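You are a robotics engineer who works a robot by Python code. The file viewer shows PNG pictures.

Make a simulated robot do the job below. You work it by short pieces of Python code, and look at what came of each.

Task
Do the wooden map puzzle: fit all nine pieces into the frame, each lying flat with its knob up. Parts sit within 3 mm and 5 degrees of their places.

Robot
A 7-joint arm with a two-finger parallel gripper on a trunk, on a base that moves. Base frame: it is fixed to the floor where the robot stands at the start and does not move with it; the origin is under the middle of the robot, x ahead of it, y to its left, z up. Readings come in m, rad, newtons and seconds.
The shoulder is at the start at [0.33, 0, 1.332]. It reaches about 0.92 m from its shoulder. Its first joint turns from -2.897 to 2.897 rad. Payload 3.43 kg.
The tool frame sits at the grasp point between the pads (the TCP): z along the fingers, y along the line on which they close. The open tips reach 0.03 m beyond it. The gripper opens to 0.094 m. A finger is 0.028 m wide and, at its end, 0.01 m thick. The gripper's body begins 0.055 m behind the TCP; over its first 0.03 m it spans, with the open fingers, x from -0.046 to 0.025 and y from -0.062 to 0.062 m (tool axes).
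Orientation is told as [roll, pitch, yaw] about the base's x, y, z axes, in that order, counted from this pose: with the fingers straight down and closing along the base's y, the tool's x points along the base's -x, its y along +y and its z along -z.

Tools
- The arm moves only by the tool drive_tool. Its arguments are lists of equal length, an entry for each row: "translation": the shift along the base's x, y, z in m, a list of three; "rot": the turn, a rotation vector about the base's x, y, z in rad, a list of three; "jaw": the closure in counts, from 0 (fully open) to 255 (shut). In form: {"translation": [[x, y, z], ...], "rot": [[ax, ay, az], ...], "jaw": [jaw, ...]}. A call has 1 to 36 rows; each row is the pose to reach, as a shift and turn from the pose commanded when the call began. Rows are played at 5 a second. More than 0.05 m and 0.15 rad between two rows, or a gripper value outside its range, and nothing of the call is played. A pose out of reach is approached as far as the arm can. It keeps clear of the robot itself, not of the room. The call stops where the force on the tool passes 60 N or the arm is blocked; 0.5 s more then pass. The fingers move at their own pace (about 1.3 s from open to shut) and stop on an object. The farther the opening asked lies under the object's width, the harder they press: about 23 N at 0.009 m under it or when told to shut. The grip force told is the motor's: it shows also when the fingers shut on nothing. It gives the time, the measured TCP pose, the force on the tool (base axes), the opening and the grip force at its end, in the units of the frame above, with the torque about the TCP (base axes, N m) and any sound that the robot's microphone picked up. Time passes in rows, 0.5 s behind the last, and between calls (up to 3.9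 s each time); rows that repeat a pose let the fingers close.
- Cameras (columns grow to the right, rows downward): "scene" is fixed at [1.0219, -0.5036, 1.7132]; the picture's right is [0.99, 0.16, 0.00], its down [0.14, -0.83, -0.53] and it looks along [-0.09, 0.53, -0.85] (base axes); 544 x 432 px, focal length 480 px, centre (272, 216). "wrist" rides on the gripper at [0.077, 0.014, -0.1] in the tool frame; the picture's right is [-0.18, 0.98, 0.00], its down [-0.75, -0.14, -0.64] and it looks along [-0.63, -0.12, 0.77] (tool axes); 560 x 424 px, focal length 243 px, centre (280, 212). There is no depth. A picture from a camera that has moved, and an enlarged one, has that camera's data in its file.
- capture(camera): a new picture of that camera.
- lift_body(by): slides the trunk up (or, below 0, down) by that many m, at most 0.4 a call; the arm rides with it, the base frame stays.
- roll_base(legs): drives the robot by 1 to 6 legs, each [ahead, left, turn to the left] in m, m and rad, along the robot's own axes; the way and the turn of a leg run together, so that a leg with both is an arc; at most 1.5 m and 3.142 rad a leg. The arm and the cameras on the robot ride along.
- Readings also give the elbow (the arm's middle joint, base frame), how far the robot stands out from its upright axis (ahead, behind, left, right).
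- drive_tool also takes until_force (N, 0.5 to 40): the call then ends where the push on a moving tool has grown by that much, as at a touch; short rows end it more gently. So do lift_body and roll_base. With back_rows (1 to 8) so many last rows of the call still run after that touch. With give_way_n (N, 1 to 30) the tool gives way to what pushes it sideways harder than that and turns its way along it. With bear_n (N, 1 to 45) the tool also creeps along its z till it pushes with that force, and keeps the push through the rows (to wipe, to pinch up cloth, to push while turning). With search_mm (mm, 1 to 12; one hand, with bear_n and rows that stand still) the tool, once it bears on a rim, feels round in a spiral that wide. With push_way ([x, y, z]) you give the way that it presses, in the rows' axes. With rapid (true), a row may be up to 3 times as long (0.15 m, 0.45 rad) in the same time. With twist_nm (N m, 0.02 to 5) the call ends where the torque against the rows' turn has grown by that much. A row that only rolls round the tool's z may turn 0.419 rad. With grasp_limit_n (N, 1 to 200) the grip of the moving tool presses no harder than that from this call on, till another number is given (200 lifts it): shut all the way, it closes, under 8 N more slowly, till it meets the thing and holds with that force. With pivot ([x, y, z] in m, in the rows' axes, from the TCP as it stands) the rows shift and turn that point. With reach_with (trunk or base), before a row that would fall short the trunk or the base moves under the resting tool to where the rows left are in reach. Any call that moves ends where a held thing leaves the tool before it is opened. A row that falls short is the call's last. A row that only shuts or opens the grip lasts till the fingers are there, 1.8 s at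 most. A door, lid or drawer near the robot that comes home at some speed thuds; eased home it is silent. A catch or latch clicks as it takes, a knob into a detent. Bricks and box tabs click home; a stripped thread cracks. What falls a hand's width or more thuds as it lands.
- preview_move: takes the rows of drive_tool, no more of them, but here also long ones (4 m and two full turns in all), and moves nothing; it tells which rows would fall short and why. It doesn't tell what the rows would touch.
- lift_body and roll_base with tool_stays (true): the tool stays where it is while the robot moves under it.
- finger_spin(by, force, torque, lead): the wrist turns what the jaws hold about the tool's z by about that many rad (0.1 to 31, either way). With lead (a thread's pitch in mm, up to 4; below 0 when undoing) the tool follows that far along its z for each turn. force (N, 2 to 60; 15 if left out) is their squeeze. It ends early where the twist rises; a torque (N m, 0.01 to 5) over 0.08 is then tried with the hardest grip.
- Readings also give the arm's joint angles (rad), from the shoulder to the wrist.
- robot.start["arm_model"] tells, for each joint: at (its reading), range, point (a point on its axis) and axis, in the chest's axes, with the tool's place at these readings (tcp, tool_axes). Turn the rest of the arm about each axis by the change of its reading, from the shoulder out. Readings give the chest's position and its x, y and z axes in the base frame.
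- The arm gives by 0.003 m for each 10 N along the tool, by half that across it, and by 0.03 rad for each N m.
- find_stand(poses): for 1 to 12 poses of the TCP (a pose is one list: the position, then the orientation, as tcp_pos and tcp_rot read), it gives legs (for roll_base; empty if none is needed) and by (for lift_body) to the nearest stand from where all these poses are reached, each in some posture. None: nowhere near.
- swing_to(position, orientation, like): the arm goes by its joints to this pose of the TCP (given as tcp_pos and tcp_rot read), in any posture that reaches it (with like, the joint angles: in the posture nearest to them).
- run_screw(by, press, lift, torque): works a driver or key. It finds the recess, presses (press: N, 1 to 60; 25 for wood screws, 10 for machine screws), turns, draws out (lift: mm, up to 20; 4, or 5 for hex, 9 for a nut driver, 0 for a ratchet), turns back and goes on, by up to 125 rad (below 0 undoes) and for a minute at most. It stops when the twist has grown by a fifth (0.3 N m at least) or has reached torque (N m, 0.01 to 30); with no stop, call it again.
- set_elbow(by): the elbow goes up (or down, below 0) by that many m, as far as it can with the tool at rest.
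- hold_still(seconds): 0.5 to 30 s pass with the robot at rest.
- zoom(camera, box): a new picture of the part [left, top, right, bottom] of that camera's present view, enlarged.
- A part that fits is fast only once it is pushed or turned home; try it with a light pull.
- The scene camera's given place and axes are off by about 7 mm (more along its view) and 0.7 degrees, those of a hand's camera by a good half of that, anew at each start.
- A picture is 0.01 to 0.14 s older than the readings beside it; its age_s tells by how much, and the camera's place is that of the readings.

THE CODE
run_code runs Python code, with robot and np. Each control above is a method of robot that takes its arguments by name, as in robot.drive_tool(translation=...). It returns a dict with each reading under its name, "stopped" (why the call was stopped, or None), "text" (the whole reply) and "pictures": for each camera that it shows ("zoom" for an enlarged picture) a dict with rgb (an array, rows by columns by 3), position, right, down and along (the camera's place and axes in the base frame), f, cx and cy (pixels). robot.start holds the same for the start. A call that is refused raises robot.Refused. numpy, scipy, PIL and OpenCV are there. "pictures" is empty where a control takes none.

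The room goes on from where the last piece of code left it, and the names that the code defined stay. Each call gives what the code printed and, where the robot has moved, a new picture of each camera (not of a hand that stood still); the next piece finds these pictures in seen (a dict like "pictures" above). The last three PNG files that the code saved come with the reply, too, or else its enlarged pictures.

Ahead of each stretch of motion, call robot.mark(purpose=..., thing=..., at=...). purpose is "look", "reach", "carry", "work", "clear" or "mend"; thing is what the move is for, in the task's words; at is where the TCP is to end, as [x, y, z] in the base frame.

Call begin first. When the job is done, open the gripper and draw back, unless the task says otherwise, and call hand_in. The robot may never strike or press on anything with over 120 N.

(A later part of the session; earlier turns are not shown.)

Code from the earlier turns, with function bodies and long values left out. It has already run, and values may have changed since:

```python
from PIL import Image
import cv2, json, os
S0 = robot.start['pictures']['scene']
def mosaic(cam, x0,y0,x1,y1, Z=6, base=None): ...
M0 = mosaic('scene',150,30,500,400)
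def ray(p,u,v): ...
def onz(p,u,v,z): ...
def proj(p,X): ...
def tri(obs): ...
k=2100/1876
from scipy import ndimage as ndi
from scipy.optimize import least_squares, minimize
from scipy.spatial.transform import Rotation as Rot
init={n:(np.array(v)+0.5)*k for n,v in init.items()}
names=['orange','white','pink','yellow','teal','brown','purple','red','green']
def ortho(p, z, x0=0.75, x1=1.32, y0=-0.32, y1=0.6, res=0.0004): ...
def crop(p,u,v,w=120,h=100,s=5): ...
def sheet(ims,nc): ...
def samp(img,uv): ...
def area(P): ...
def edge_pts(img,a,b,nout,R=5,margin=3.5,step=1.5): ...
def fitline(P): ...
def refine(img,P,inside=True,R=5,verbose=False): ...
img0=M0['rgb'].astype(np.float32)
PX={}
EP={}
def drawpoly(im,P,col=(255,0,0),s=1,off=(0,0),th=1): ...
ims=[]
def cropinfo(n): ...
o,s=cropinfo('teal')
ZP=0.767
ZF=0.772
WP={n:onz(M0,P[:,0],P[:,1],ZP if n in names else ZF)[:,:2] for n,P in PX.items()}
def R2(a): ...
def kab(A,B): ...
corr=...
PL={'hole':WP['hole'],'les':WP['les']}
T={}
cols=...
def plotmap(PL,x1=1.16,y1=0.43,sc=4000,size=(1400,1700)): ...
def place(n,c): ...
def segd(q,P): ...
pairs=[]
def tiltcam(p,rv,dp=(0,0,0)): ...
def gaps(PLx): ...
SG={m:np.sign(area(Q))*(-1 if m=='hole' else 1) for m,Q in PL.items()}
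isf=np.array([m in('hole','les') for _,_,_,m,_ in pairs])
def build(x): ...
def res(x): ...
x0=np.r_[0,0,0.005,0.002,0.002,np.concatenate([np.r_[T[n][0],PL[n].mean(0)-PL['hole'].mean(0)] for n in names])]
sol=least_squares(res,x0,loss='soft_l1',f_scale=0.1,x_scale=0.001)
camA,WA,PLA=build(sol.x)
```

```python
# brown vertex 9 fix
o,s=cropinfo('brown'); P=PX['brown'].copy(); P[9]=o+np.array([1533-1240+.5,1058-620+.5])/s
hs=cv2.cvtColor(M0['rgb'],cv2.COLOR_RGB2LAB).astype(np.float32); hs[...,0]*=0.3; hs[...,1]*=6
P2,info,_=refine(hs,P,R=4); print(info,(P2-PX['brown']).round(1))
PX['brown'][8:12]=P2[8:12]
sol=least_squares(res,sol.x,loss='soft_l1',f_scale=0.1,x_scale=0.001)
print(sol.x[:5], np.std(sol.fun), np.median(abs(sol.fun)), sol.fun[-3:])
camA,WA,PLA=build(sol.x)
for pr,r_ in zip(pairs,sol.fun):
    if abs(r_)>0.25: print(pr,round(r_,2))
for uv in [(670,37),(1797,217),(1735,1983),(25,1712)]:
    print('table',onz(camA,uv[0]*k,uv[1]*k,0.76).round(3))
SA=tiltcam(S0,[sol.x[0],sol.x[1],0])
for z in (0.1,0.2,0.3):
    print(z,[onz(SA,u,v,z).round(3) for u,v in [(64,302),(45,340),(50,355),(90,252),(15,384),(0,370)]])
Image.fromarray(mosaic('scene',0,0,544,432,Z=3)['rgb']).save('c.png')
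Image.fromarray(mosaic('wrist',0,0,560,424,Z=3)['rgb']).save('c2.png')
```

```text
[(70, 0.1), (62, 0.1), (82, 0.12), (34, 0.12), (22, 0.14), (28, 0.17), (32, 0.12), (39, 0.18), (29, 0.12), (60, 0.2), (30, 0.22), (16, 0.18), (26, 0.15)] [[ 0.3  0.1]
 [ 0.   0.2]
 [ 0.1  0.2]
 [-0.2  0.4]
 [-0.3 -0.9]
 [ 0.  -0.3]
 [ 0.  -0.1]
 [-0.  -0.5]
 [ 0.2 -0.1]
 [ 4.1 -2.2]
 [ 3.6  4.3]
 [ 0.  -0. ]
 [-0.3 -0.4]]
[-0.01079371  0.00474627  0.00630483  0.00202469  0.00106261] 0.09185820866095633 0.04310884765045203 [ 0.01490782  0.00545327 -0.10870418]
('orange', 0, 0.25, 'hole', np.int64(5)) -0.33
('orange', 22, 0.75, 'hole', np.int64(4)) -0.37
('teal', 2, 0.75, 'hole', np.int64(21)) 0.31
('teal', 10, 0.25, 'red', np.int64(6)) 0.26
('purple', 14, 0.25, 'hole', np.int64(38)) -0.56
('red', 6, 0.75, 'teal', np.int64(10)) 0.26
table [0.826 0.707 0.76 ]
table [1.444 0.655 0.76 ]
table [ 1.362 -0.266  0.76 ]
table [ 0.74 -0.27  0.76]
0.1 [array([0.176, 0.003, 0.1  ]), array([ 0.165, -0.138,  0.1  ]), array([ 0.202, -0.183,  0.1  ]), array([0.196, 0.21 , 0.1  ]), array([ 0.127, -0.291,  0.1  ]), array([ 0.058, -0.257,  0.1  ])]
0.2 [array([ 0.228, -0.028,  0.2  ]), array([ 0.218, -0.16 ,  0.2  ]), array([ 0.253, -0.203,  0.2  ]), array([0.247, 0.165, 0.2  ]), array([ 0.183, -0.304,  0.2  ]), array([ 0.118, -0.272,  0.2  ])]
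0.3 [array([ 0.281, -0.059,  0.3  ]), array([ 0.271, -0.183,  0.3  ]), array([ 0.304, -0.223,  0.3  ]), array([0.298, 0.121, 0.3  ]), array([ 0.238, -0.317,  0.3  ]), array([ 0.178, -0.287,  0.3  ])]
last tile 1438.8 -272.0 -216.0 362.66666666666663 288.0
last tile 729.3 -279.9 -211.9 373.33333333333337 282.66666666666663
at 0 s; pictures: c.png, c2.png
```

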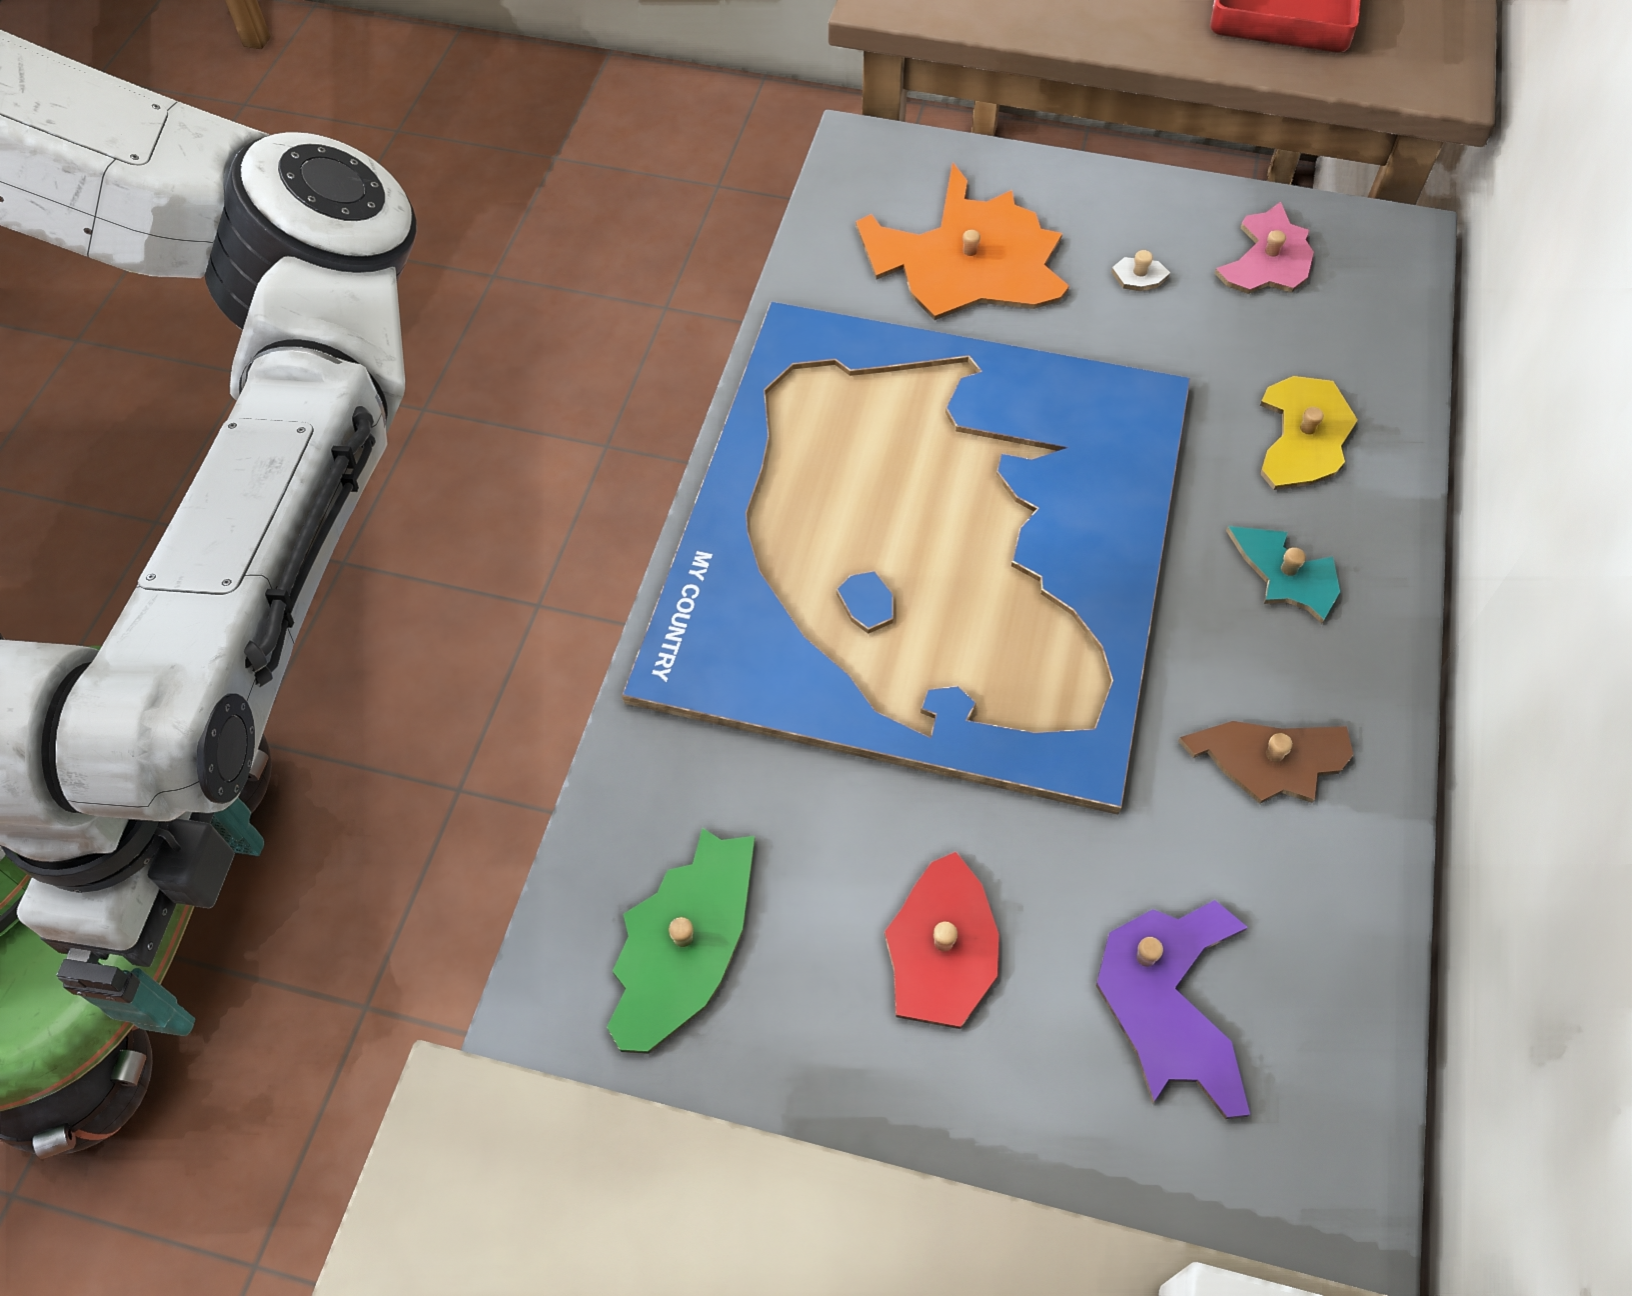

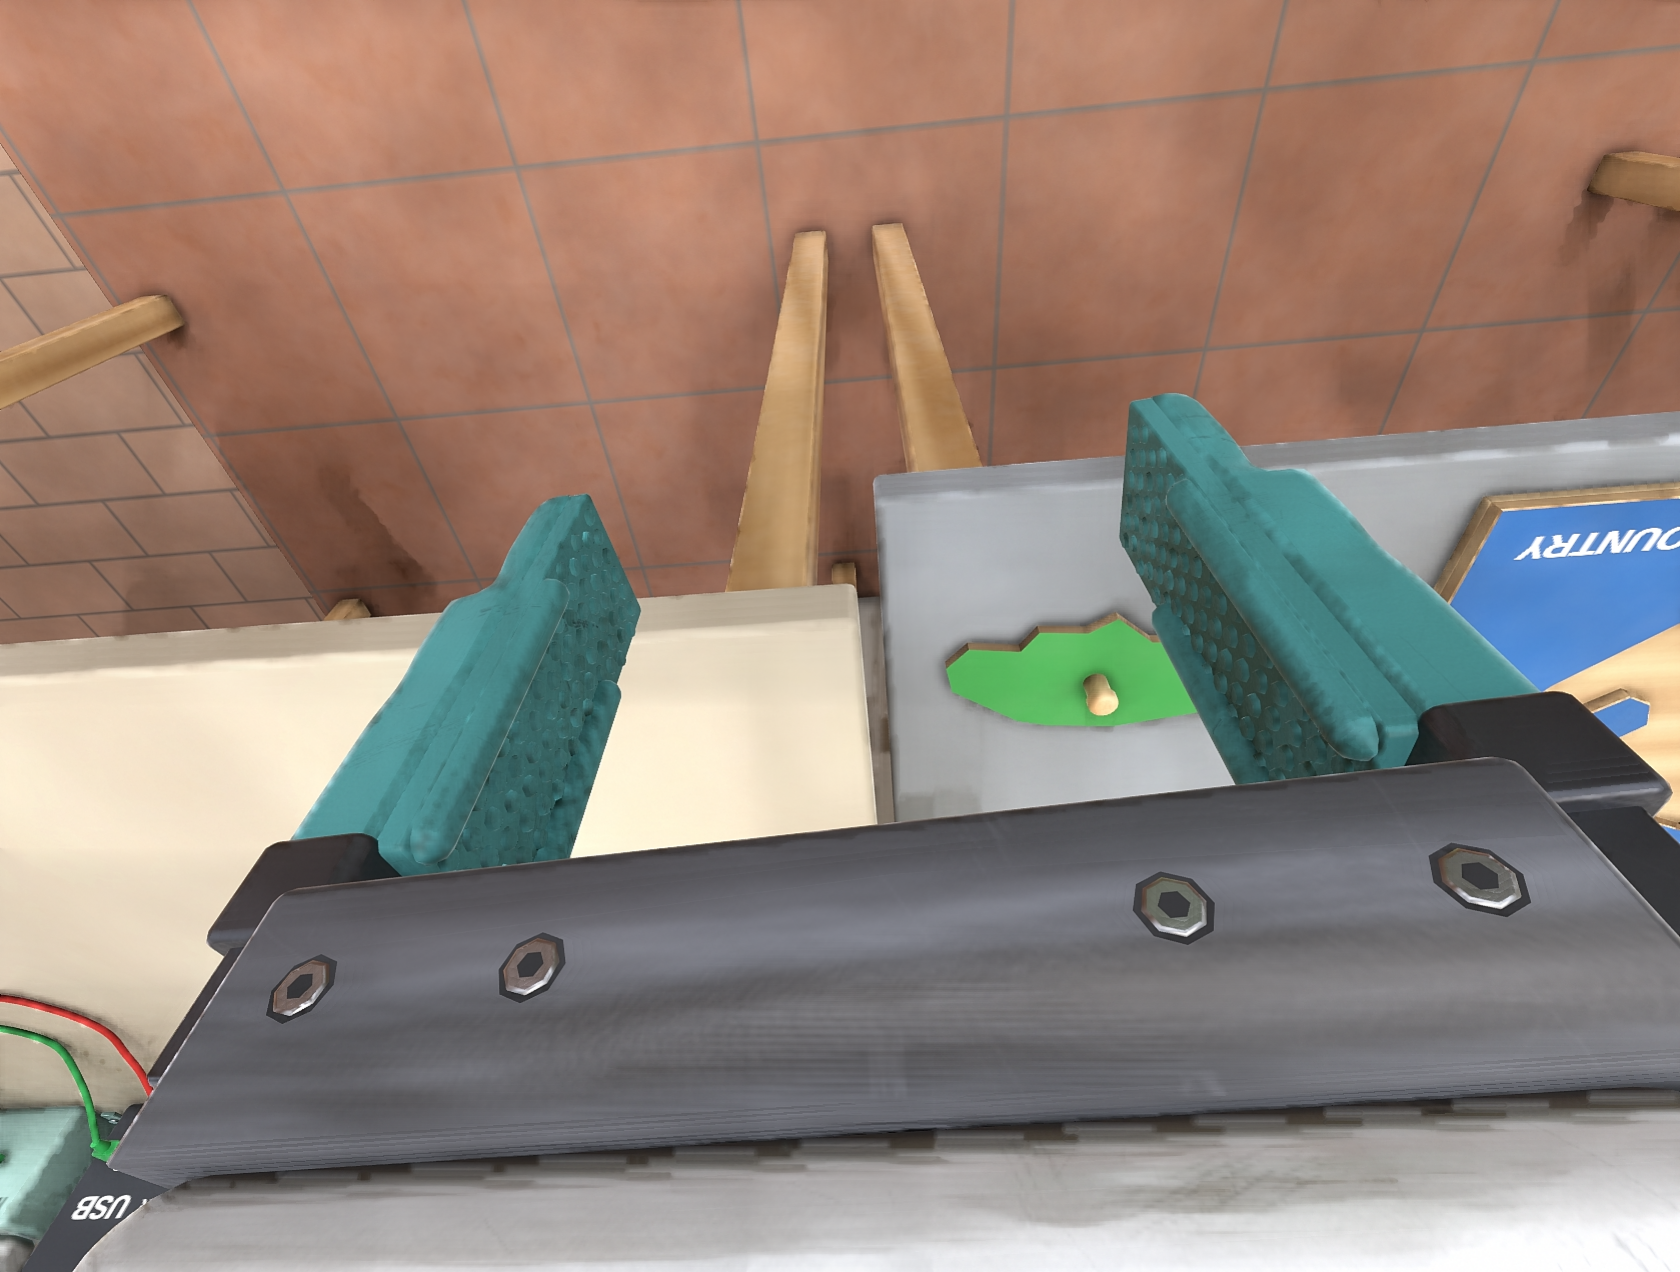

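```python
kb0=dict(orange=(929,286),white=(1234,323),pink=(1471,286),yellow=(1534,602),teal=(1501,854),brown=(1475,1187),purple=(1245,1548),red=(884,1522),green=(416,1514))
KN={n:onz(camA,u*k,v*k,ZP)[:2] for n,(u,v) in kb0.items()}
def prof(q):
    rb,rn,rh,rt,h0,h1,h2,h3=q
    return np.array([0,h0,h1,h2,h3]),np.array([rb,rn,rh,rh,rt])
def knob_sd(cam,uv,c,z0,q):
    hz,hr=prof(q)
    zz=np.concatenate([np.linspace(hz[i],hz[i+1],14) for i in range(4)]); rr=np.concatenate([np.linspace(hr[i],hr[i+1],14) for i in range(4)])
    d=ray(cam,uv[:,0],uv[:,1]); t=(z0+zz[None]-cam['position'][2])/d[:,2:3]
    X=cam['position'][:2]+t[...,None]*d[:,None,:2]
    return (np.linalg.norm(X-c,axis=2)-rr).min(1)
def knob_outline(cam,c,z0,q,N=90):
    ctr=proj(cam,np.r_[c,z0+q[7]*0.6]); a=np.linspace(0,2*np.pi,N,endpoint=False); D=np.stack([np.cos(a),np.sin(a)],1)
    lo=np.zeros(N);hi=np.full(N,0.04*cam['f']/np.linalg.norm(np.r_[c,z0]-cam['position']))
    for _ in range(16):
        m=(lo+hi)/2; s=knob_sd(cam,ctr+D*m[:,None],c,z0,q); lo=np.where(s<0,m,lo);hi=np.where(s<0,hi,m)
    P=ctr+D*lo[:,None]; t=np.roll(P,-1,0)-np.roll(P,1,0); t/=np.linalg.norm(t,axis=1)[:,None]
    return P,np.stack([t[:,1],-t[:,0]],1)
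def grad_edge(img,P,Nn,R=4,st=0.25,sig=0.75):
    ds=np.arange(-R-2,R+2.01,st); C=samp(img,P[:,None]+ds[None,:,None]*Nn[:,None])
    G=np.linalg.norm(ndi.gaussian_filter1d(C,sig/st,axis=1,order=1),axis=2)/st
    G2=np.where(abs(ds)<=R,G,0); j=G2.argmax(1); i=np.arange(len(P))
    j=j.clip(1,len(ds)-2)
    den=G[i,j-1]-2*G[i,j]+G[i,j+1]; off=np.clip(0.5*(G[i,j-1]-G[i,j+1])/np.where(abs(den)>1e-9,den,1),-1,1)
    return P+(ds[j]+off*st)[:,None]*Nn,G[i,j]
q=np.array([0.0068,0.0068,0.0083,0.006,0.013,0.016,0.020,0.023])
for R_ in (6,4,3,2):
    E={}
    for n in names:
        P,Nn=knob_outline(camA,KN[n],ZP,q); e,g=grad_edge(img0,P,Nn,R=R_); E[n]=e[g>8]
    def rk(x): return np.concatenate([knob_sd(camA,E[n],x[8+2*i:10+2*i],ZP,x[:8]) for i,n in enumerate(names)])*1000
    s_=least_squares(rk,np.r_[q,np.concatenate([KN[n] for n in names])],loss='cauchy',f_scale=0.15,x_scale=0.001)
    q=s_.x[:8]; KN={n:s_.x[8+2*i:10+2*i] for i,n in enumerate(names)}
    print((q*1000).round(2),np.median(abs(s_.fun)))
KQ=q
ims=[]
for n in names:
    P,_=knob_outline(camA,KN[n],ZP,q); c=np.round(P.mean(0)).astype(int)
    im=cv2.resize(M0['rgb'][c[1]-40:c[1]+40,c[0]-40:c[0]+40],None,fx=5,fy=5,interpolation=cv2.INTER_CUBIC); drawpoly(im,P,(0,0,255),5,c-40); ims.append(im)
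Image.fromarray(sheet(ims,3)).save('c.png')
TH={};KT={}
for n in names:
    th,t,_=kab(WA[n],PLA[n]); TH[n]=th; KT[n]=R2(th)@KN[n]+t
    P=WA[n]; cr=P[:,0]*np.roll(P[:,1],-1)-P[:,1]*np.roll(P[:,0],-1); cg=((P+np.roll(P,-1,0))*cr[:,None]).sum(0)/(3*cr.sum())
    print(n,KN[n].round(4),KT[n].round(4),np.degrees(th).round(1),'cg off',((cg-KN[n])*1000).round(1),'area',round(abs(area(P))*1e4,1))
```

```text
[ 6.57  6.84  8.08  7.39 17.   12.93 17.55 18.96] 0.06371924062471532
[ 6.56  6.88  8.08  7.53 17.21 12.9  17.5  18.76] 0.060867322652401364
[ 6.56  6.91  8.08  7.52 16.91 12.9  17.53 18.78] 0.06046943579085095
[ 6.56  6.9   8.08  7.52 16.92 12.89 17.53 18.78] 0.060781184979485925
orange [0.9926 0.5222] [0.9734 0.2754] -94.8 cg off [ 0.1 -0.2] area 195.0
white [1.15   0.5199] [1.0472 0.1111] -45.7 cg off [ 0.1 -0.2] area 13.9
pink [1.2696 0.5647] [1.0454 0.1779] -152.9 cg off [ 0.  -0.1] area 57.5
yellow [1.299  0.3539] [0.9831 0.148 ] 42.6 cg off [ 0.  -0.1] area 68.3
teal [1.2823 0.204 ] [1.0467 0.0611] 175.4 cg off [ 0.1 -0.2] area 36.7
brown [1.2704 0.0339] [0.9722 0.0598] 132.4 cg off [ 0.1 -0.1] area 51.0
purple [ 1.1835 -0.1375] [0.875  0.3296] -20.3 cg off [ 17.7 -24.9] area 79.9
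red [ 1.0463 -0.1488] [1.1046 0.082 ] 14.4 cg off [ 0.  -0.1] area 69.0
green [ 0.869  -0.1743] [0.8919 0.1655] -144.3 cg off [0.1 0. ] area 93.0
at 0 s; pictures: c.png
```

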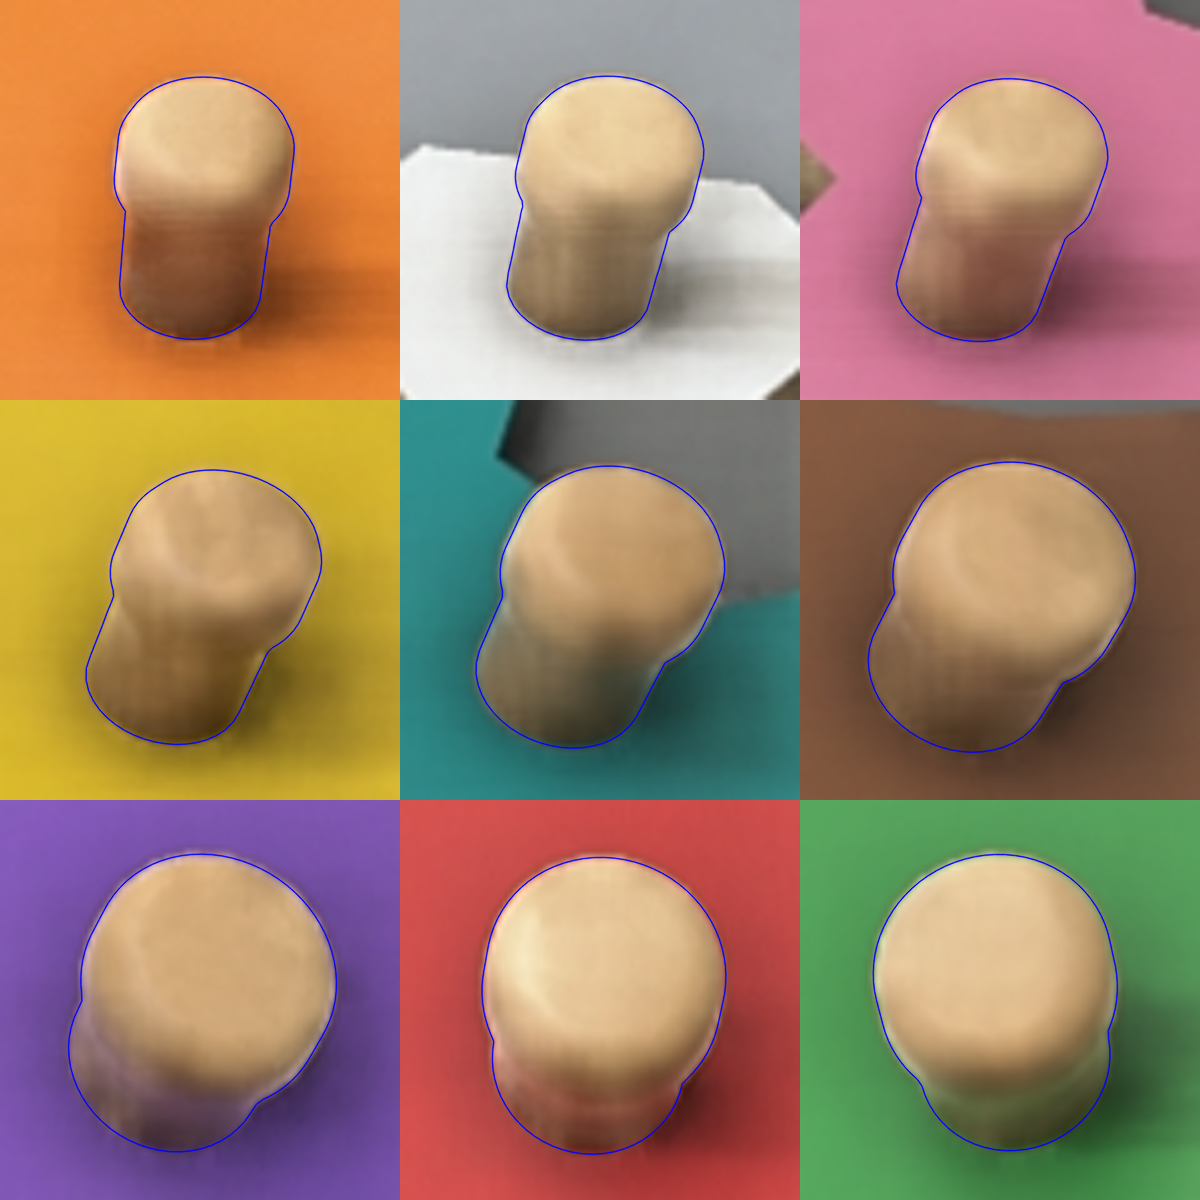

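```python
poses=[[float(KN[n][0]),float(KN[n][1]),0.80,0,0,0] for n in names]+[[float(KT[n][0]),float(KT[n][1]),0.81,0,0,0] for n in ['green','purple','brown']]
r=robot.find_stand(poses=poses); print(r['text'], {a:b for a,b in r.items() if a not in('text','pictures')})
poses2=[[p[0]+(0.02 if p[0]>1.1 else 0)]+p[1:] for p in poses]
r=robot.find_stand(poses=poses2); print(r['text'])
AM=robot.start['arm_model']; AT=np.array(AM['at']); AP=np.array(AM['point']); AX=np.array(AM['axis']); RG=np.array(AM['range'])
def fk(qj,allp=False):
    Rm=np.eye(3);t=np.zeros(3);pts=[];axs=[]
    for i in range(7):
        pts.append(Rm@AP[i]+t);axs.append(Rm@AX[i])
        Ri=Rot.from_rotvec(AX[i]/np.linalg.norm(AX[i])*(qj[i]-AT[i])).as_matrix()
        t=t+Rm@(AP[i]-Ri@AP[i]);Rm=Rm@Ri
    p=Rm@np.array(AM['tcp'])+t
    return (p,Rm,np.array(pts),np.array(axs)) if allp else (p,Rm)
p,Rm,pts,axs=fk(np.zeros(7),True); print(p.round(3)); print(pts.round(3)); print(axs.round(2))
for e in (0.035,0.2,0.4,0.6,0.8,1.0,2.0,2.565):
    qq=AT.copy();qq[3]=e; pts=fk(qq,True)[2]; print(e,np.linalg.norm(pts[5]-pts[1]).round(3))
wc=np.array(robot.start['chest position'])+AP[5]
for d in (0.08,0.1,0.11,0.12): print(d,proj(SA,wc-AX[5]*d)*3)
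```

```text
legs: [[0.6, 0.225, 0.0]]
by: 0.0 {'stopped': None, 'legs': [[0.6, 0.225, 0.0]], 'by': 0.0}
legs: [[0.6, 0.225, 0.0]]
by: 0.0
[-0.    -0.065 -0.905]
[[-0.     0.     0.1  ]
 [-0.     0.     0.   ]
 [-0.     0.    -0.111]
 [ 0.037 -0.    -0.371]
 [-0.    -0.    -0.476]
 [-0.    -0.065 -0.7  ]
 [-0.    -0.065 -0.77 ]]
[[ 0.  0. -1.]
 [-0. -1.  0.]
 [ 0. -0. -1.]
 [-0. -1.  0.]
 [ 0. -0. -1.]
 [-0. -1.  0.]
 [ 0.  0. -1.]]
0.035 0.703
0.2 0.701
0.4 0.692
0.6 0.676
0.8 0.654
1.0 0.625
2.0 0.395
2.565 0.22
0.08 [206.95845101 734.32315818]
0.1 [253.24633799 737.98566958]
0.11 [276.45111722 739.82173888]
0.12 [299.69659587 741.66102851]
at 0 s; pictures: scene, wrist
```

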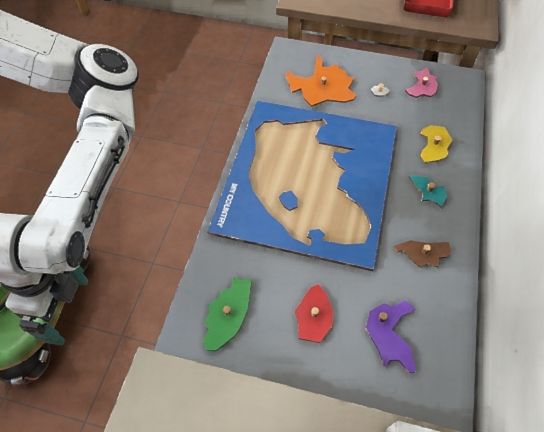

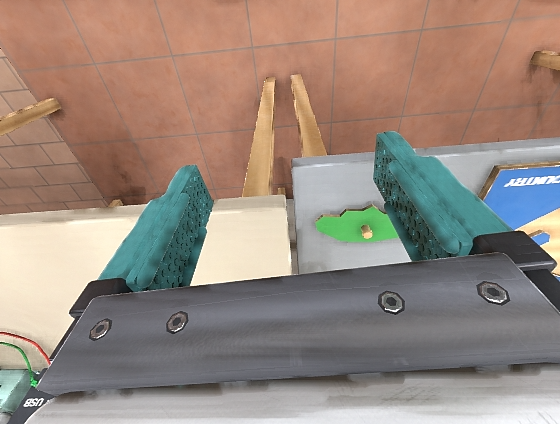

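```python
import time
p0=np.array(robot.start['tcp_pos'])
for st in [(0.47,0.24),(0.52,0.24)]:
    for n,yaw in [('purple',35),('green',0),('brown',-150),('red',-30),('orange',-18),('yellow',-100),('pink',-30),('teal',-180),('white',-5)]:
        a=np.r_[KN[n]-st,0.80]-p0; b=np.r_[KT[n]-st,0.806]-p0; up=np.array([0,0,0.05]); y0=np.radians(yaw); y1=y0+TH[n]
        tr=[a+up,a,a+up,(a+b)/2+up,b+up,b]; ro=[[0,0,y] for y in (y0,y0,y0,(y0+y1)/2,y1,y1)]
        try:
            r=robot.preview_move(translation=np.array(tr).tolist(),rot=np.array(ro).tolist(),jaw=[0]*6); print(st,n,r['text'][:400].replace('\n',' | '))
        except Exception as e: print(st,n,'ERR',e)
for z in (0.4,0.55,0.72): print(z,[onz(SA,0,v,z).round(2) for v in (100,150,200,250,300)])
```

```text
(0.47, 0.24) purple every row is in reach
(0.47, 0.24) green every row is in reach
(0.47, 0.24) brown every row is in reach
(0.47, 0.24) red every row is in reach
(0.47, 0.24) orange every row is in reach
(0.47, 0.24) yellow every row is in reach
(0.47, 0.24) pink every row is in reach
(0.47, 0.24) teal every row is in reach
(0.47, 0.24) white every row is in reach
(0.52, 0.24) purple would fall short: row 5, 6 (row 5: joint 3 at its end (1 is at the shoulder); short by 0.115 m and 0.07 rad; another posture of the arm reaches the last pose; with reach_with the robot looks for a place from which the rows are in reach)
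(0.52, 0.24) green would fall short: row 5, 6 (row 5: joint 3 at its end (1 is at the shoulder); short by 0.006 m and 0.052 rad; another posture of the arm reaches the last pose; with reach_with the robot looks for a place from which the rows are in reach)
(0.52, 0.24) brown every row is in reach
(0.52, 0.24) red every row is in reach
(0.52, 0.24) orange every row is in reach
(0.52, 0.24) yellow every row is in reach
(0.52, 0.24) pink every row is in reach
(0.52, 0.24) teal every row is in reach
(0.52, 0.24) white every row is in reach
0.4 [array([-0.22,  0.64,  0.4 ]), array([-0.11,  0.41,  0.4 ]), array([-0.01,  0.21,  0.4 ]), array([0.07, 0.04, 0.4 ]), array([ 0.15, -0.11,  0.4 ])]
0.55 [array([-0.08,  0.51,  0.55]), array([0.02, 0.31, 0.55]), array([0.1 , 0.13, 0.55]), array([ 0.18, -0.02,  0.55]), array([ 0.25, -0.16,  0.55])]
0.72 [array([0.08, 0.36, 0.72]), array([0.17, 0.19, 0.72]), array([0.24, 0.04, 0.72]), array([ 0.3 , -0.09,  0.72]), array([ 0.36, -0.21,  0.72])]
at 0 s; pictures: scene, wrist
```

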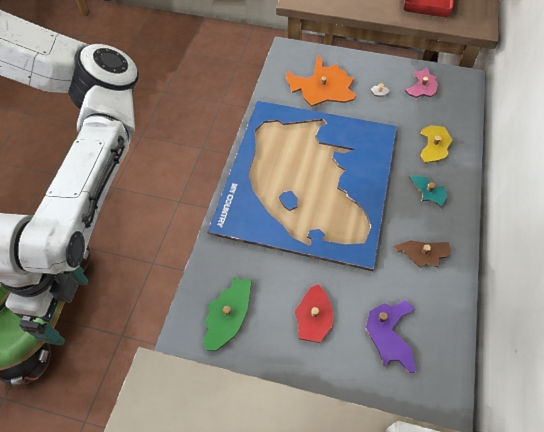

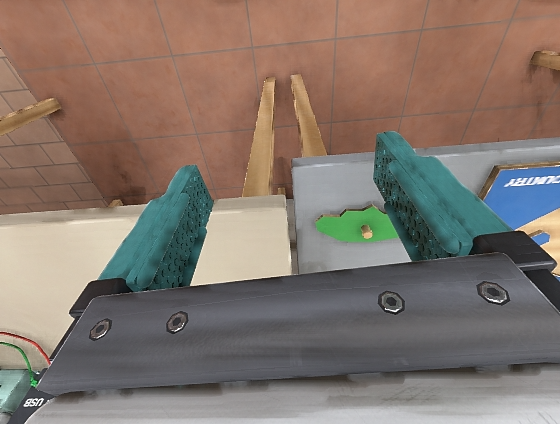

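```python
for st in [(0.42,0.24),(0.44,0.22),(0.44,0.26),(0.44,0.29),(0.47,0.29),(0.49,0.26)]:
    bad=[]
    for n,yaw in [('purple',35),('green',0),('orange',-18),('pink',-30)]:
        a=np.r_[KN[n]-st,0.80]-p0; b=np.r_[KT[n]-st,0.806]-p0; up=np.array([0,0,0.05]); y0=np.radians(yaw); y1=y0+TH[n]
        tr=[a+up,a,a+up,(a+b)/2+up,b+up,b]; ro=[[0,0,y] for y in (y0,y0,y0,(y0+y1)/2,y1,y1)]
        r=robot.preview_move(translation=np.array(tr).tolist(),rot=np.array(ro).tolist(),jaw=[0]*6)
        if 'every row' not in r['text']: bad.append((n,r['text'][:130]))
    print(st,bad)
```

```text
(0.42, 0.24) []
(0.44, 0.22) []
(0.44, 0.26) []
(0.44, 0.29) []
(0.47, 0.29) [('purple', 'would fall short: row 5, 6 (row 5: joint 3 at its end (1 is at the shoulder); short by 0.018 m and 0.017 rad; another posture of t')]
(0.49, 0.26) [('purple', 'would fall short: row 5, 6 (row 5: joint 3 at its end (1 is at the shoulder); short by 0.056 m and 0.035 rad; another posture of t')]
at 0 s; pictures: scene, wrist
```

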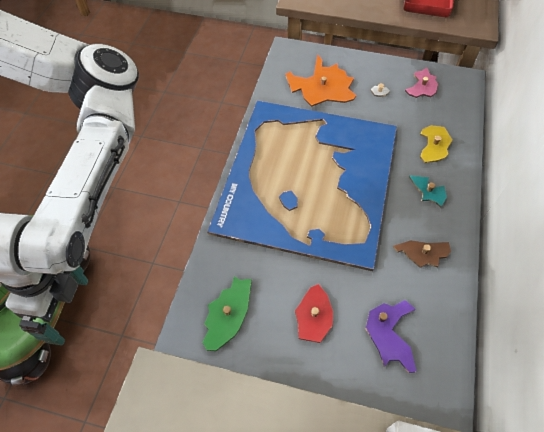

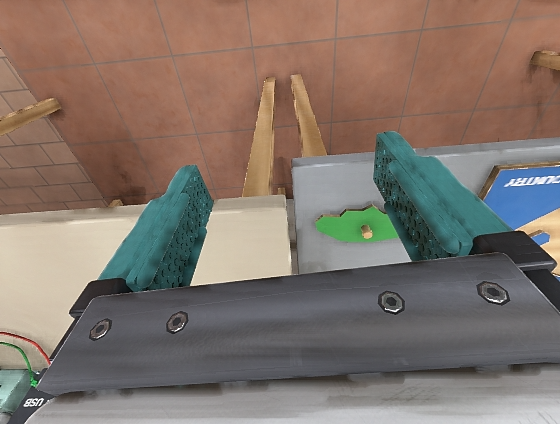

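```python
W0full=mosaic('wrist',0,0,560,300,Z=4)
robot.mark(purpose='reach',thing='red puzzle piece',at=[1.078,-0.038,0.975])
r=robot.roll_base(legs=[[0.44,0.23,0.0]]); print(r['text']); LAST=r
```

```text
last tile 972.6 -560.0 72.0 420.0 194.0
time_s: 4.4
tcp_pos: [1.0808, -0.0386, 0.9759]
tcp_rot: [0.002, 0.002, 0.002]
contact_force: [0.1, 0.6, -0.1]
moment: [0.0, 0.0, -0.04]
width: 0.0939
grip_force: 0.1
joint angles: [-0.305, 1.042, 1.546, 1.852, -1.065, -1.733, -1.499]
elbow: [1.0879, 0.2931, 1.1442]
trunk travel left (down, up): [-0.527, 0.083]
robot x, y, heading: [0.4418, 0.229, 0.002]
stands out: [0.756, 0.45, 0.317, 0.33]
chest position: [0.7733, 0.2297, 1.3318]
chest axes: [[1.0, 0.0016, -0.0003], [-0.0016, 1.0, 0.0], [0.0003, 0.0, 1.0]]
at 4 s; pictures: scene, wrist, 155_zoom.png, 156_zoom.png, 157_zoom.png
```

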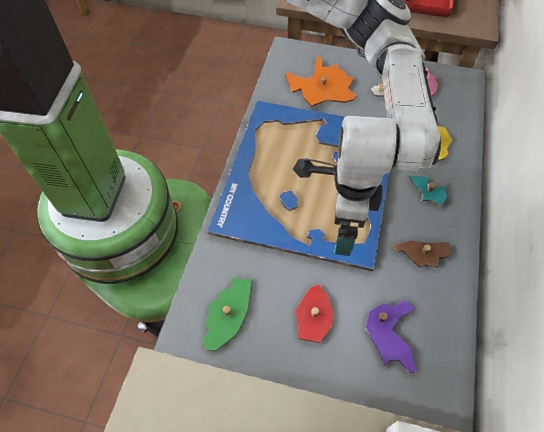

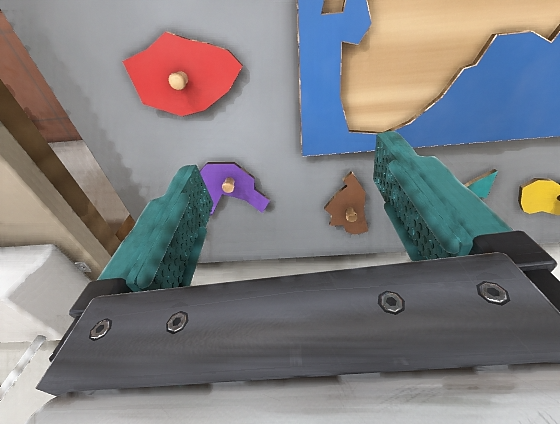

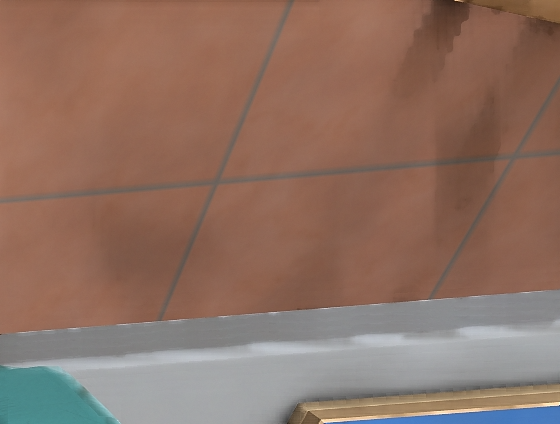

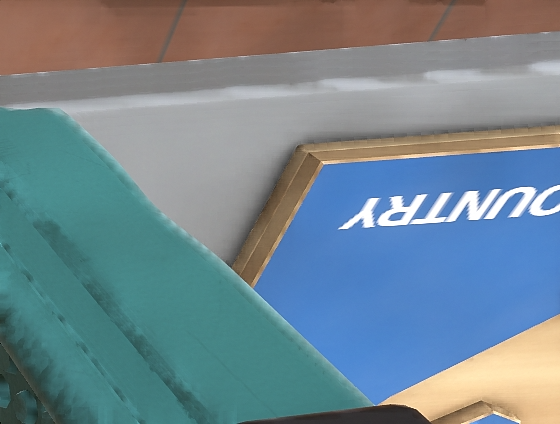

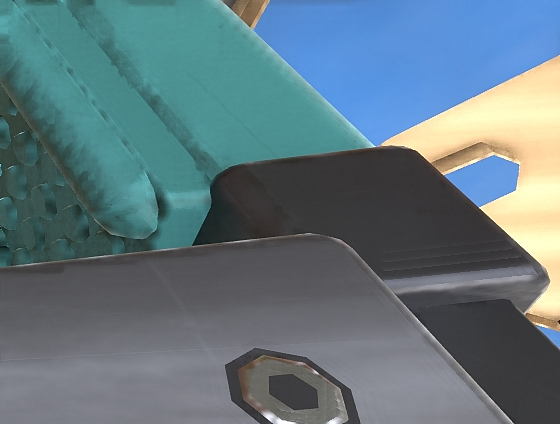

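```python
def mosaic(cam, x0,y0,x1,y1, Z=6, base=None):
    base = base or robot.capture(camera=cam)['pictures'][cam]
    H,W = base['rgb'].shape[:2]
    tw,th = W/Z, H/Z
    x0=max(0,min(x0,W-tw)); y0=max(0,min(y0,H-th)); x1=min(x1,W); y1=min(y1,H)
    OW,OH = int((x1-x0)*Z), int((y1-y0)*Z)
    acc = np.zeros((OH,OW,3),np.float32); wt = np.zeros((OH,OW),np.float32)
    nx = max(1,int(np.ceil((x1-x0-tw)/(tw*0.9)))+1); ny = max(1,int(np.ceil((y1-y0-th)/(th*0.9)))+1)
    F = base['f']*Z; CX = (base['cx']-x0)*Z; CY=(base['cy']-y0)*Z
    for xs in np.linspace(x0,max(x0,x1-tw),nx):
        for ys in np.linspace(y0,max(y0,y1-th),ny):
            p = robot.zoom(camera=cam, box=[float(xs),float(ys),float(xs+tw),float(ys+th)])['pictures']['zoom']
            s = F/p['f']
            M = np.array([[s,0,CX-s*p['cx']+0.5*s-0.5],[0,s,CY-s*p['cy']+0.5*s-0.5]])
            h,w = p['rgb'].shape[:2]
            ww = np.minimum.outer(np.minimum(np.arange(h)+1,h-np.arange(h)),np.minimum(np.arange(w)+1,w-np.arange(w))).clip(0,30).astype(np.float32)
            acc += cv2.warpAffine(p['rgb'].astype(np.float32)*ww[...,None],M,(OW,OH))
            wt += cv2.warpAffine(ww,M,(OW,OH))
    out = dict(base); out['rgb']=(acc/np.maximum(wt,1e-6)[...,None]).clip(0,255).astype(np.uint8); out['f']=F; out['cx']=CX; out['cy']=CY; out['Z']=Z; out['org']=(x0,y0)
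    return out
def member(rgb,n):
    hsv=cv2.cvtColor(rgb.astype(np.float32)/255,cv2.COLOR_RGB2HSV); h,s,v=hsv[...,0],hsv[...,1],hsv[...,2]
    dh=lambda c: abs((h-c+180)%360-180)
    if n in('hole','les','outer'): return (dh(215)<14)&(s>0.35)&(v>0.25)
    if n=='red': return (dh(0)<10)&(s>0.5)&(v>0.35)
    if n=='orange': return (dh(27)<9)&(s>0.64)&(v>0.55)
    if n=='yellow': return (dh(51)<7)&(s>0.6)&(v>0.4)
    if n=='green': return (dh(125)<25)&(s>0.3)&(v>0.25)
    if n=='teal': return (dh(179)<16)&(s>0.4)&(v>0.25)
    if n=='purple': return (dh(266)<20)&(s>0.3)&(v>0.25)
    if n=='pink': return (dh(337)<15)&(s>0.25)&(v>0.35)
    if n=='brown': return (dh(20)<7)&(s>0.42)&(v>0.25)&(v<0.8)
    if n=='white': return (s<0.13)&(v>0.78)
def find_edges(pic,cam,P3,n,R=6,mask=None,step=4,margin=5):
    img=pic['rgb']; H,W=img.shape[:2]
    w=(P3-cam['position'])@cam['along']; U=proj(cam,P3)
    sg=-np.sign(area(P3[:,:2]))*(-1 if n=='hole' else 1)
    idx=[];pp=[];nn=[]
    for i in range(len(P3)):
        j=(i+1)%len(P3)
        if w[i]<0.03 and w[j]<0.03: continue
        A,B=P3[i],P3[j]
        if w[i]<0.03: A=A+(B-A)*(0.03-w[i])/(w[j]-w[i])
        elif w[j]<0.03: B=B+(A-B)*(0.03-w[j])/(w[i]-w[j])
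        a,b=proj(cam,A),proj(cam,B); L=np.linalg.norm(b-a)
        if L<2*margin+2: continue
        t=(b-a)/L; ss=np.arange(margin,L-margin,step); Q=a+ss[:,None]*t
        ok=(Q[:,0]>R+6)&(Q[:,0]<W-R-6)&(Q[:,1]>R+6)&(Q[:,1]<H-R-6); Q=Q[ok]
        if mask is not None and len(Q): Q=Q[~mask[Q[:,1].astype(int),Q[:,0].astype(int)]]
        idx+= [i]*len(Q); pp+=list(Q); nn+=[sg*np.array([t[1],-t[0]])]*len(Q)
    if not idx: return np.zeros(0,int),np.zeros((0,2))
    idx=np.array(idx);pp=np.array(pp);nn=np.array(nn)
    ds=np.arange(-R-4,R+3.01,0.5); C=samp(img,pp[:,None]+ds[None,:,None]*nn[:,None]); m=member(C,n)
    cs=np.concatenate([np.zeros((len(m),1)),np.cumsum(m,1)],1)
    js=np.arange(8,len(ds)-4); good=(cs[:,js]-cs[:,js-8]==8)&(cs[:,js+4]-cs[:,js]==0)
    cost=np.where(good,abs(ds[js]),1e9); jb=cost.argmin(1); ok=cost.min(1)<1e8
    if not ok.any(): return np.zeros(0,int),np.zeros((0,2))
    e=pp+(ds[js[jb]]-0.25)[:,None]*nn; e=e[ok];nn=nn[ok];idx=idx[ok]
    for _ in range(2):
        d2=np.arange(-2,2.01,0.25); C=samp(img,e[:,None]+d2[None,:,None]*nn[:,None]); dv=C[:,-1]-C[:,0]
        a=np.einsum('ijk,ik->ij',C-C[:,:1],dv)/np.maximum((dv**2).sum(1),1e-6)[:,None]
        j=np.argmax(a>0.5,1).clip(1); i=np.arange(len(e))
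        x=d2[j-1]+0.25*np.clip((0.5-a[i,j-1])/np.maximum(a[i,j]-a[i,j-1],1e-6),0,1); e=e+x[:,None]*nn
    ok=np.linalg.norm(dv,axis=1)>15
    return idx[ok],e[ok]
def edge_res(cam,P3,idx,uv):
    A=P3[idx]-cam['position'];B=P3[(idx+1)%len(P3)]-cam['position']; N=np.cross(A,B)
    l=np.stack([N@cam['right'],N@cam['down'],N@cam['along']],1)
    return (l[:,0]*(uv[:,0]-cam['cx'])+l[:,1]*(uv[:,1]-cam['cy'])+l[:,2]*cam['f'])/np.hypot(l[:,0],l[:,1])
ZF=ZP+sol.x[2]
def z3(P,z): return np.c_[P,np.full(len(P),z)]
OBJ={n:z3(WA[n],ZP if n in names else ZF) for n in WA}
def orthn(p):
    q=dict(p); U,_,Vt=np.linalg.svd(np.stack([p['right'],p['down'],p['along']],1)); M=U@Vt; q['right'],q['down'],q['along']=M.T; return q
def fit_cam(pic,cam,objs,Rs=(40,15,6,3),mask=None,fitf=False):
    for R_ in Rs:
        E={n:find_edges(pic,cam,P,n,R_,mask) for n,P in objs.items()}
        def mk(x):
            c=tiltcam(cam,x[:3],x[3:6])
            if fitf: c['f']=cam['f']*(1+x[6])
            return c
        f=lambda x: np.concatenate([edge_res(mk(x),objs[n],*E[n]) for n in objs])
        s=least_squares(f,np.zeros(6+fitf),loss='cauchy',f_scale=max(0.5,R_/6),x_scale=0.001); cam=mk(s.x)
    return cam,E,s
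def overlay(pic,cam,objs,E=None,scale=1):
    im=pic['rgb'].copy()
    for n,P in objs.items():
        w=(P-cam['position'])@cam['along']; U=proj(cam,P)
        for i in range(len(P)):
            j=(i+1)%len(P)
            if w[i]>0.03 and w[j]>0.03: cv2.line(im,tuple(np.round((U[i]-.5)*16).astype(int)),tuple(np.round((U[j]-.5)*16).astype(int)),(255,255,255),1,cv2.LINE_AA,4)
        if E and n in E:
            r=edge_res(cam,P,*E[n])
            for u,rr in zip(E[n][1],r): cv2.circle(im,tuple(np.round(u-.5).astype(int)),1,(0,255,0) if abs(rr)<1.5 else (255,0,255),-1)
    return im if scale==1 else cv2.resize(im,None,fx=scale,fy=scale,interpolation=cv2.INTER_AREA)
t0=time.time(); W1=orthn(mosaic('wrist',0,0,560,300,Z=4)); print(time.time()-t0)
c1,E1,s1=fit_cam(W1,tiltcam(W1,[0,0,0],[-0.004,-0.012,0]),OBJ,Rs=(40,30,15,6,3))
print(c1['position']-W1['position'],np.median(abs(s1.fun)),len(s1.fun))
c1f,_,s1f=fit_cam(W1,c1,OBJ,Rs=(3,3),fitf=True); print(c1f['f']/c1['f'],c1f['position']-W1['position'],np.median(abs(s1f.fun)))
Image.fromarray(overlay(W1,c1,OBJ,E1,0.85)).save('c.png')
```

```text
13.525167465209961
[ 0.00265966 -0.01048089 -0.00924474] 0.20868233699803176 1514
0.9992032721504168 [ 0.00282035 -0.01047915 -0.00938829] 0.2075781866849144
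at 4 s; pictures: c.png
```

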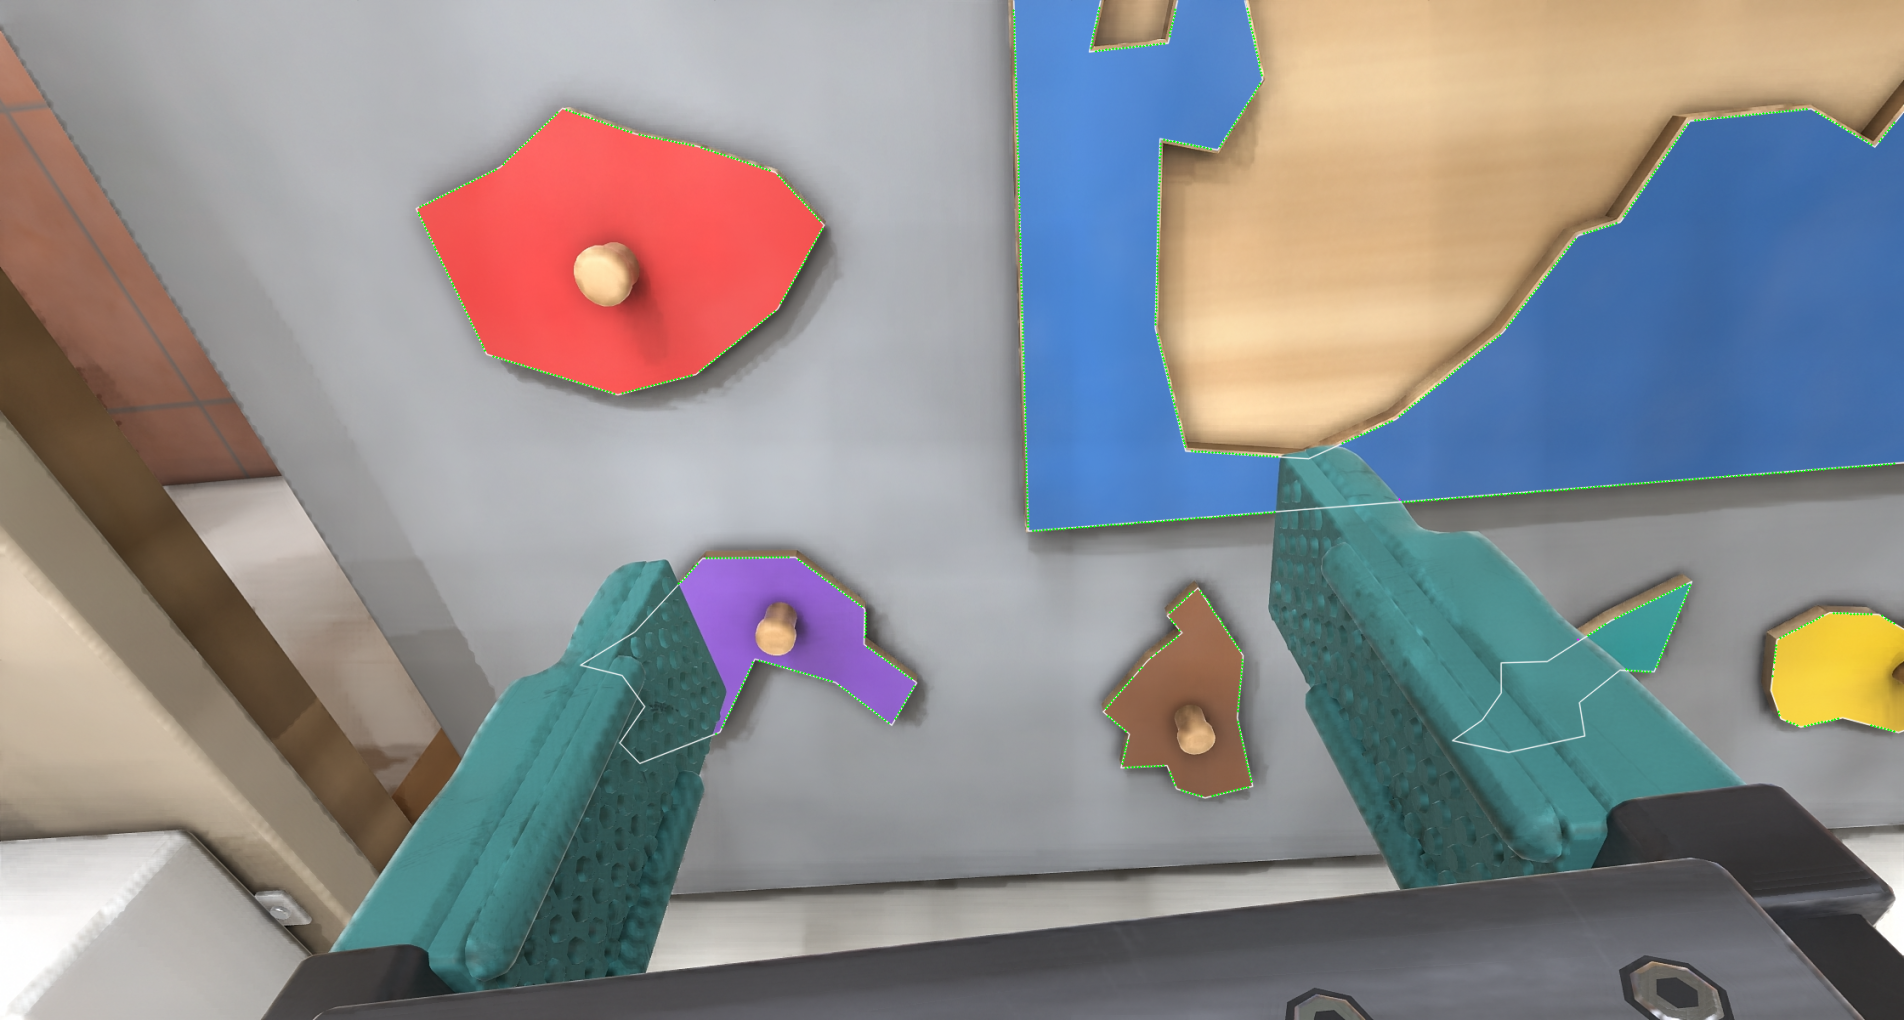

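```python
W0f=orthn(W0full)
sub={n:OBJ[n] for n in ['green','outer','hole','les']}
c0,E0,s0=fit_cam(W0f,tiltcam(W0f,[0,0,0],c1['position']-W1['position']),sub,Rs=(40,30,15,6,3))
print(c0['position']-W0f['position'],np.median(abs(s0.fun)),len(s0.fun))
def camR(c): return np.stack([c['right'],c['down'],c['along']],1)
for c,Wx in ((c0,W0f),(c1,W1)): print(Rot.from_matrix(camR(c)@camR(Wx).T).as_rotvec())
R0=np.diag([-1.,1,-1])
def toolR(rpy): return Rot.from_euler('xyz',rpy).as_matrix()@R0
for rr,Wx in ((robot.start,W0f),(LAST,W1)):
    Rt=toolR(rr['tcp_rot']); print(Rt.T@(Wx['position']-rr['tcp_pos']), Rot.from_matrix(Rt.T@camR(Wx)).as_rotvec(), rr['tcp_pos'],rr['tcp_rot'])
for i in range(3):
    r=robot.capture(camera='wrist'); print({a:b for a,b in r.items() if a!='pictures'}, r['pictures']['wrist']['position'],r['pictures']['wrist']['along'])
S1=mosaic('scene',280,140,400,270)
Image.fromarray(S1['rgb']).save('c2.png')
Image.fromarray(overlay(W0f,c0,sub,E0,0.85)).save('c.png')
```

```text
[ 0.00181503 -0.0138063  -0.00773558] 0.09204532121268062 321
[ 0.00183036 -0.00180668  0.00849153]
[ 0.00288744 -0.00256958  0.01052431]
[ 0.07668606  0.01417446 -0.09887185] [-0.50513448 -0.60831632  1.67649481] [0.6377, -0.2678, 0.975] [0.002, 0.0, 0.001]
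[ 0.07666829  0.01535123 -0.09911636] [-0.50491726 -0.61082512  1.67651739] [1.0808, -0.0386, 0.9759] [0.002, 0.002, 0.002]
{'stopped': None, 'text': 'taken', 'taken': ''} [ 1.0043 -0.0236  1.0752] [ 0.63   -0.1169 -0.7678]
{'stopped': None, 'text': 'taken', 'taken': ''} [ 1.0043 -0.0236  1.0752] [ 0.63   -0.1169 -0.7678]
{'stopped': None, 'text': 'taken', 'taken': ''} [ 1.0043 -0.0236  1.0752] [ 0.63   -0.1169 -0.7678]
at 4 s; pictures: c2.png, c.png
```

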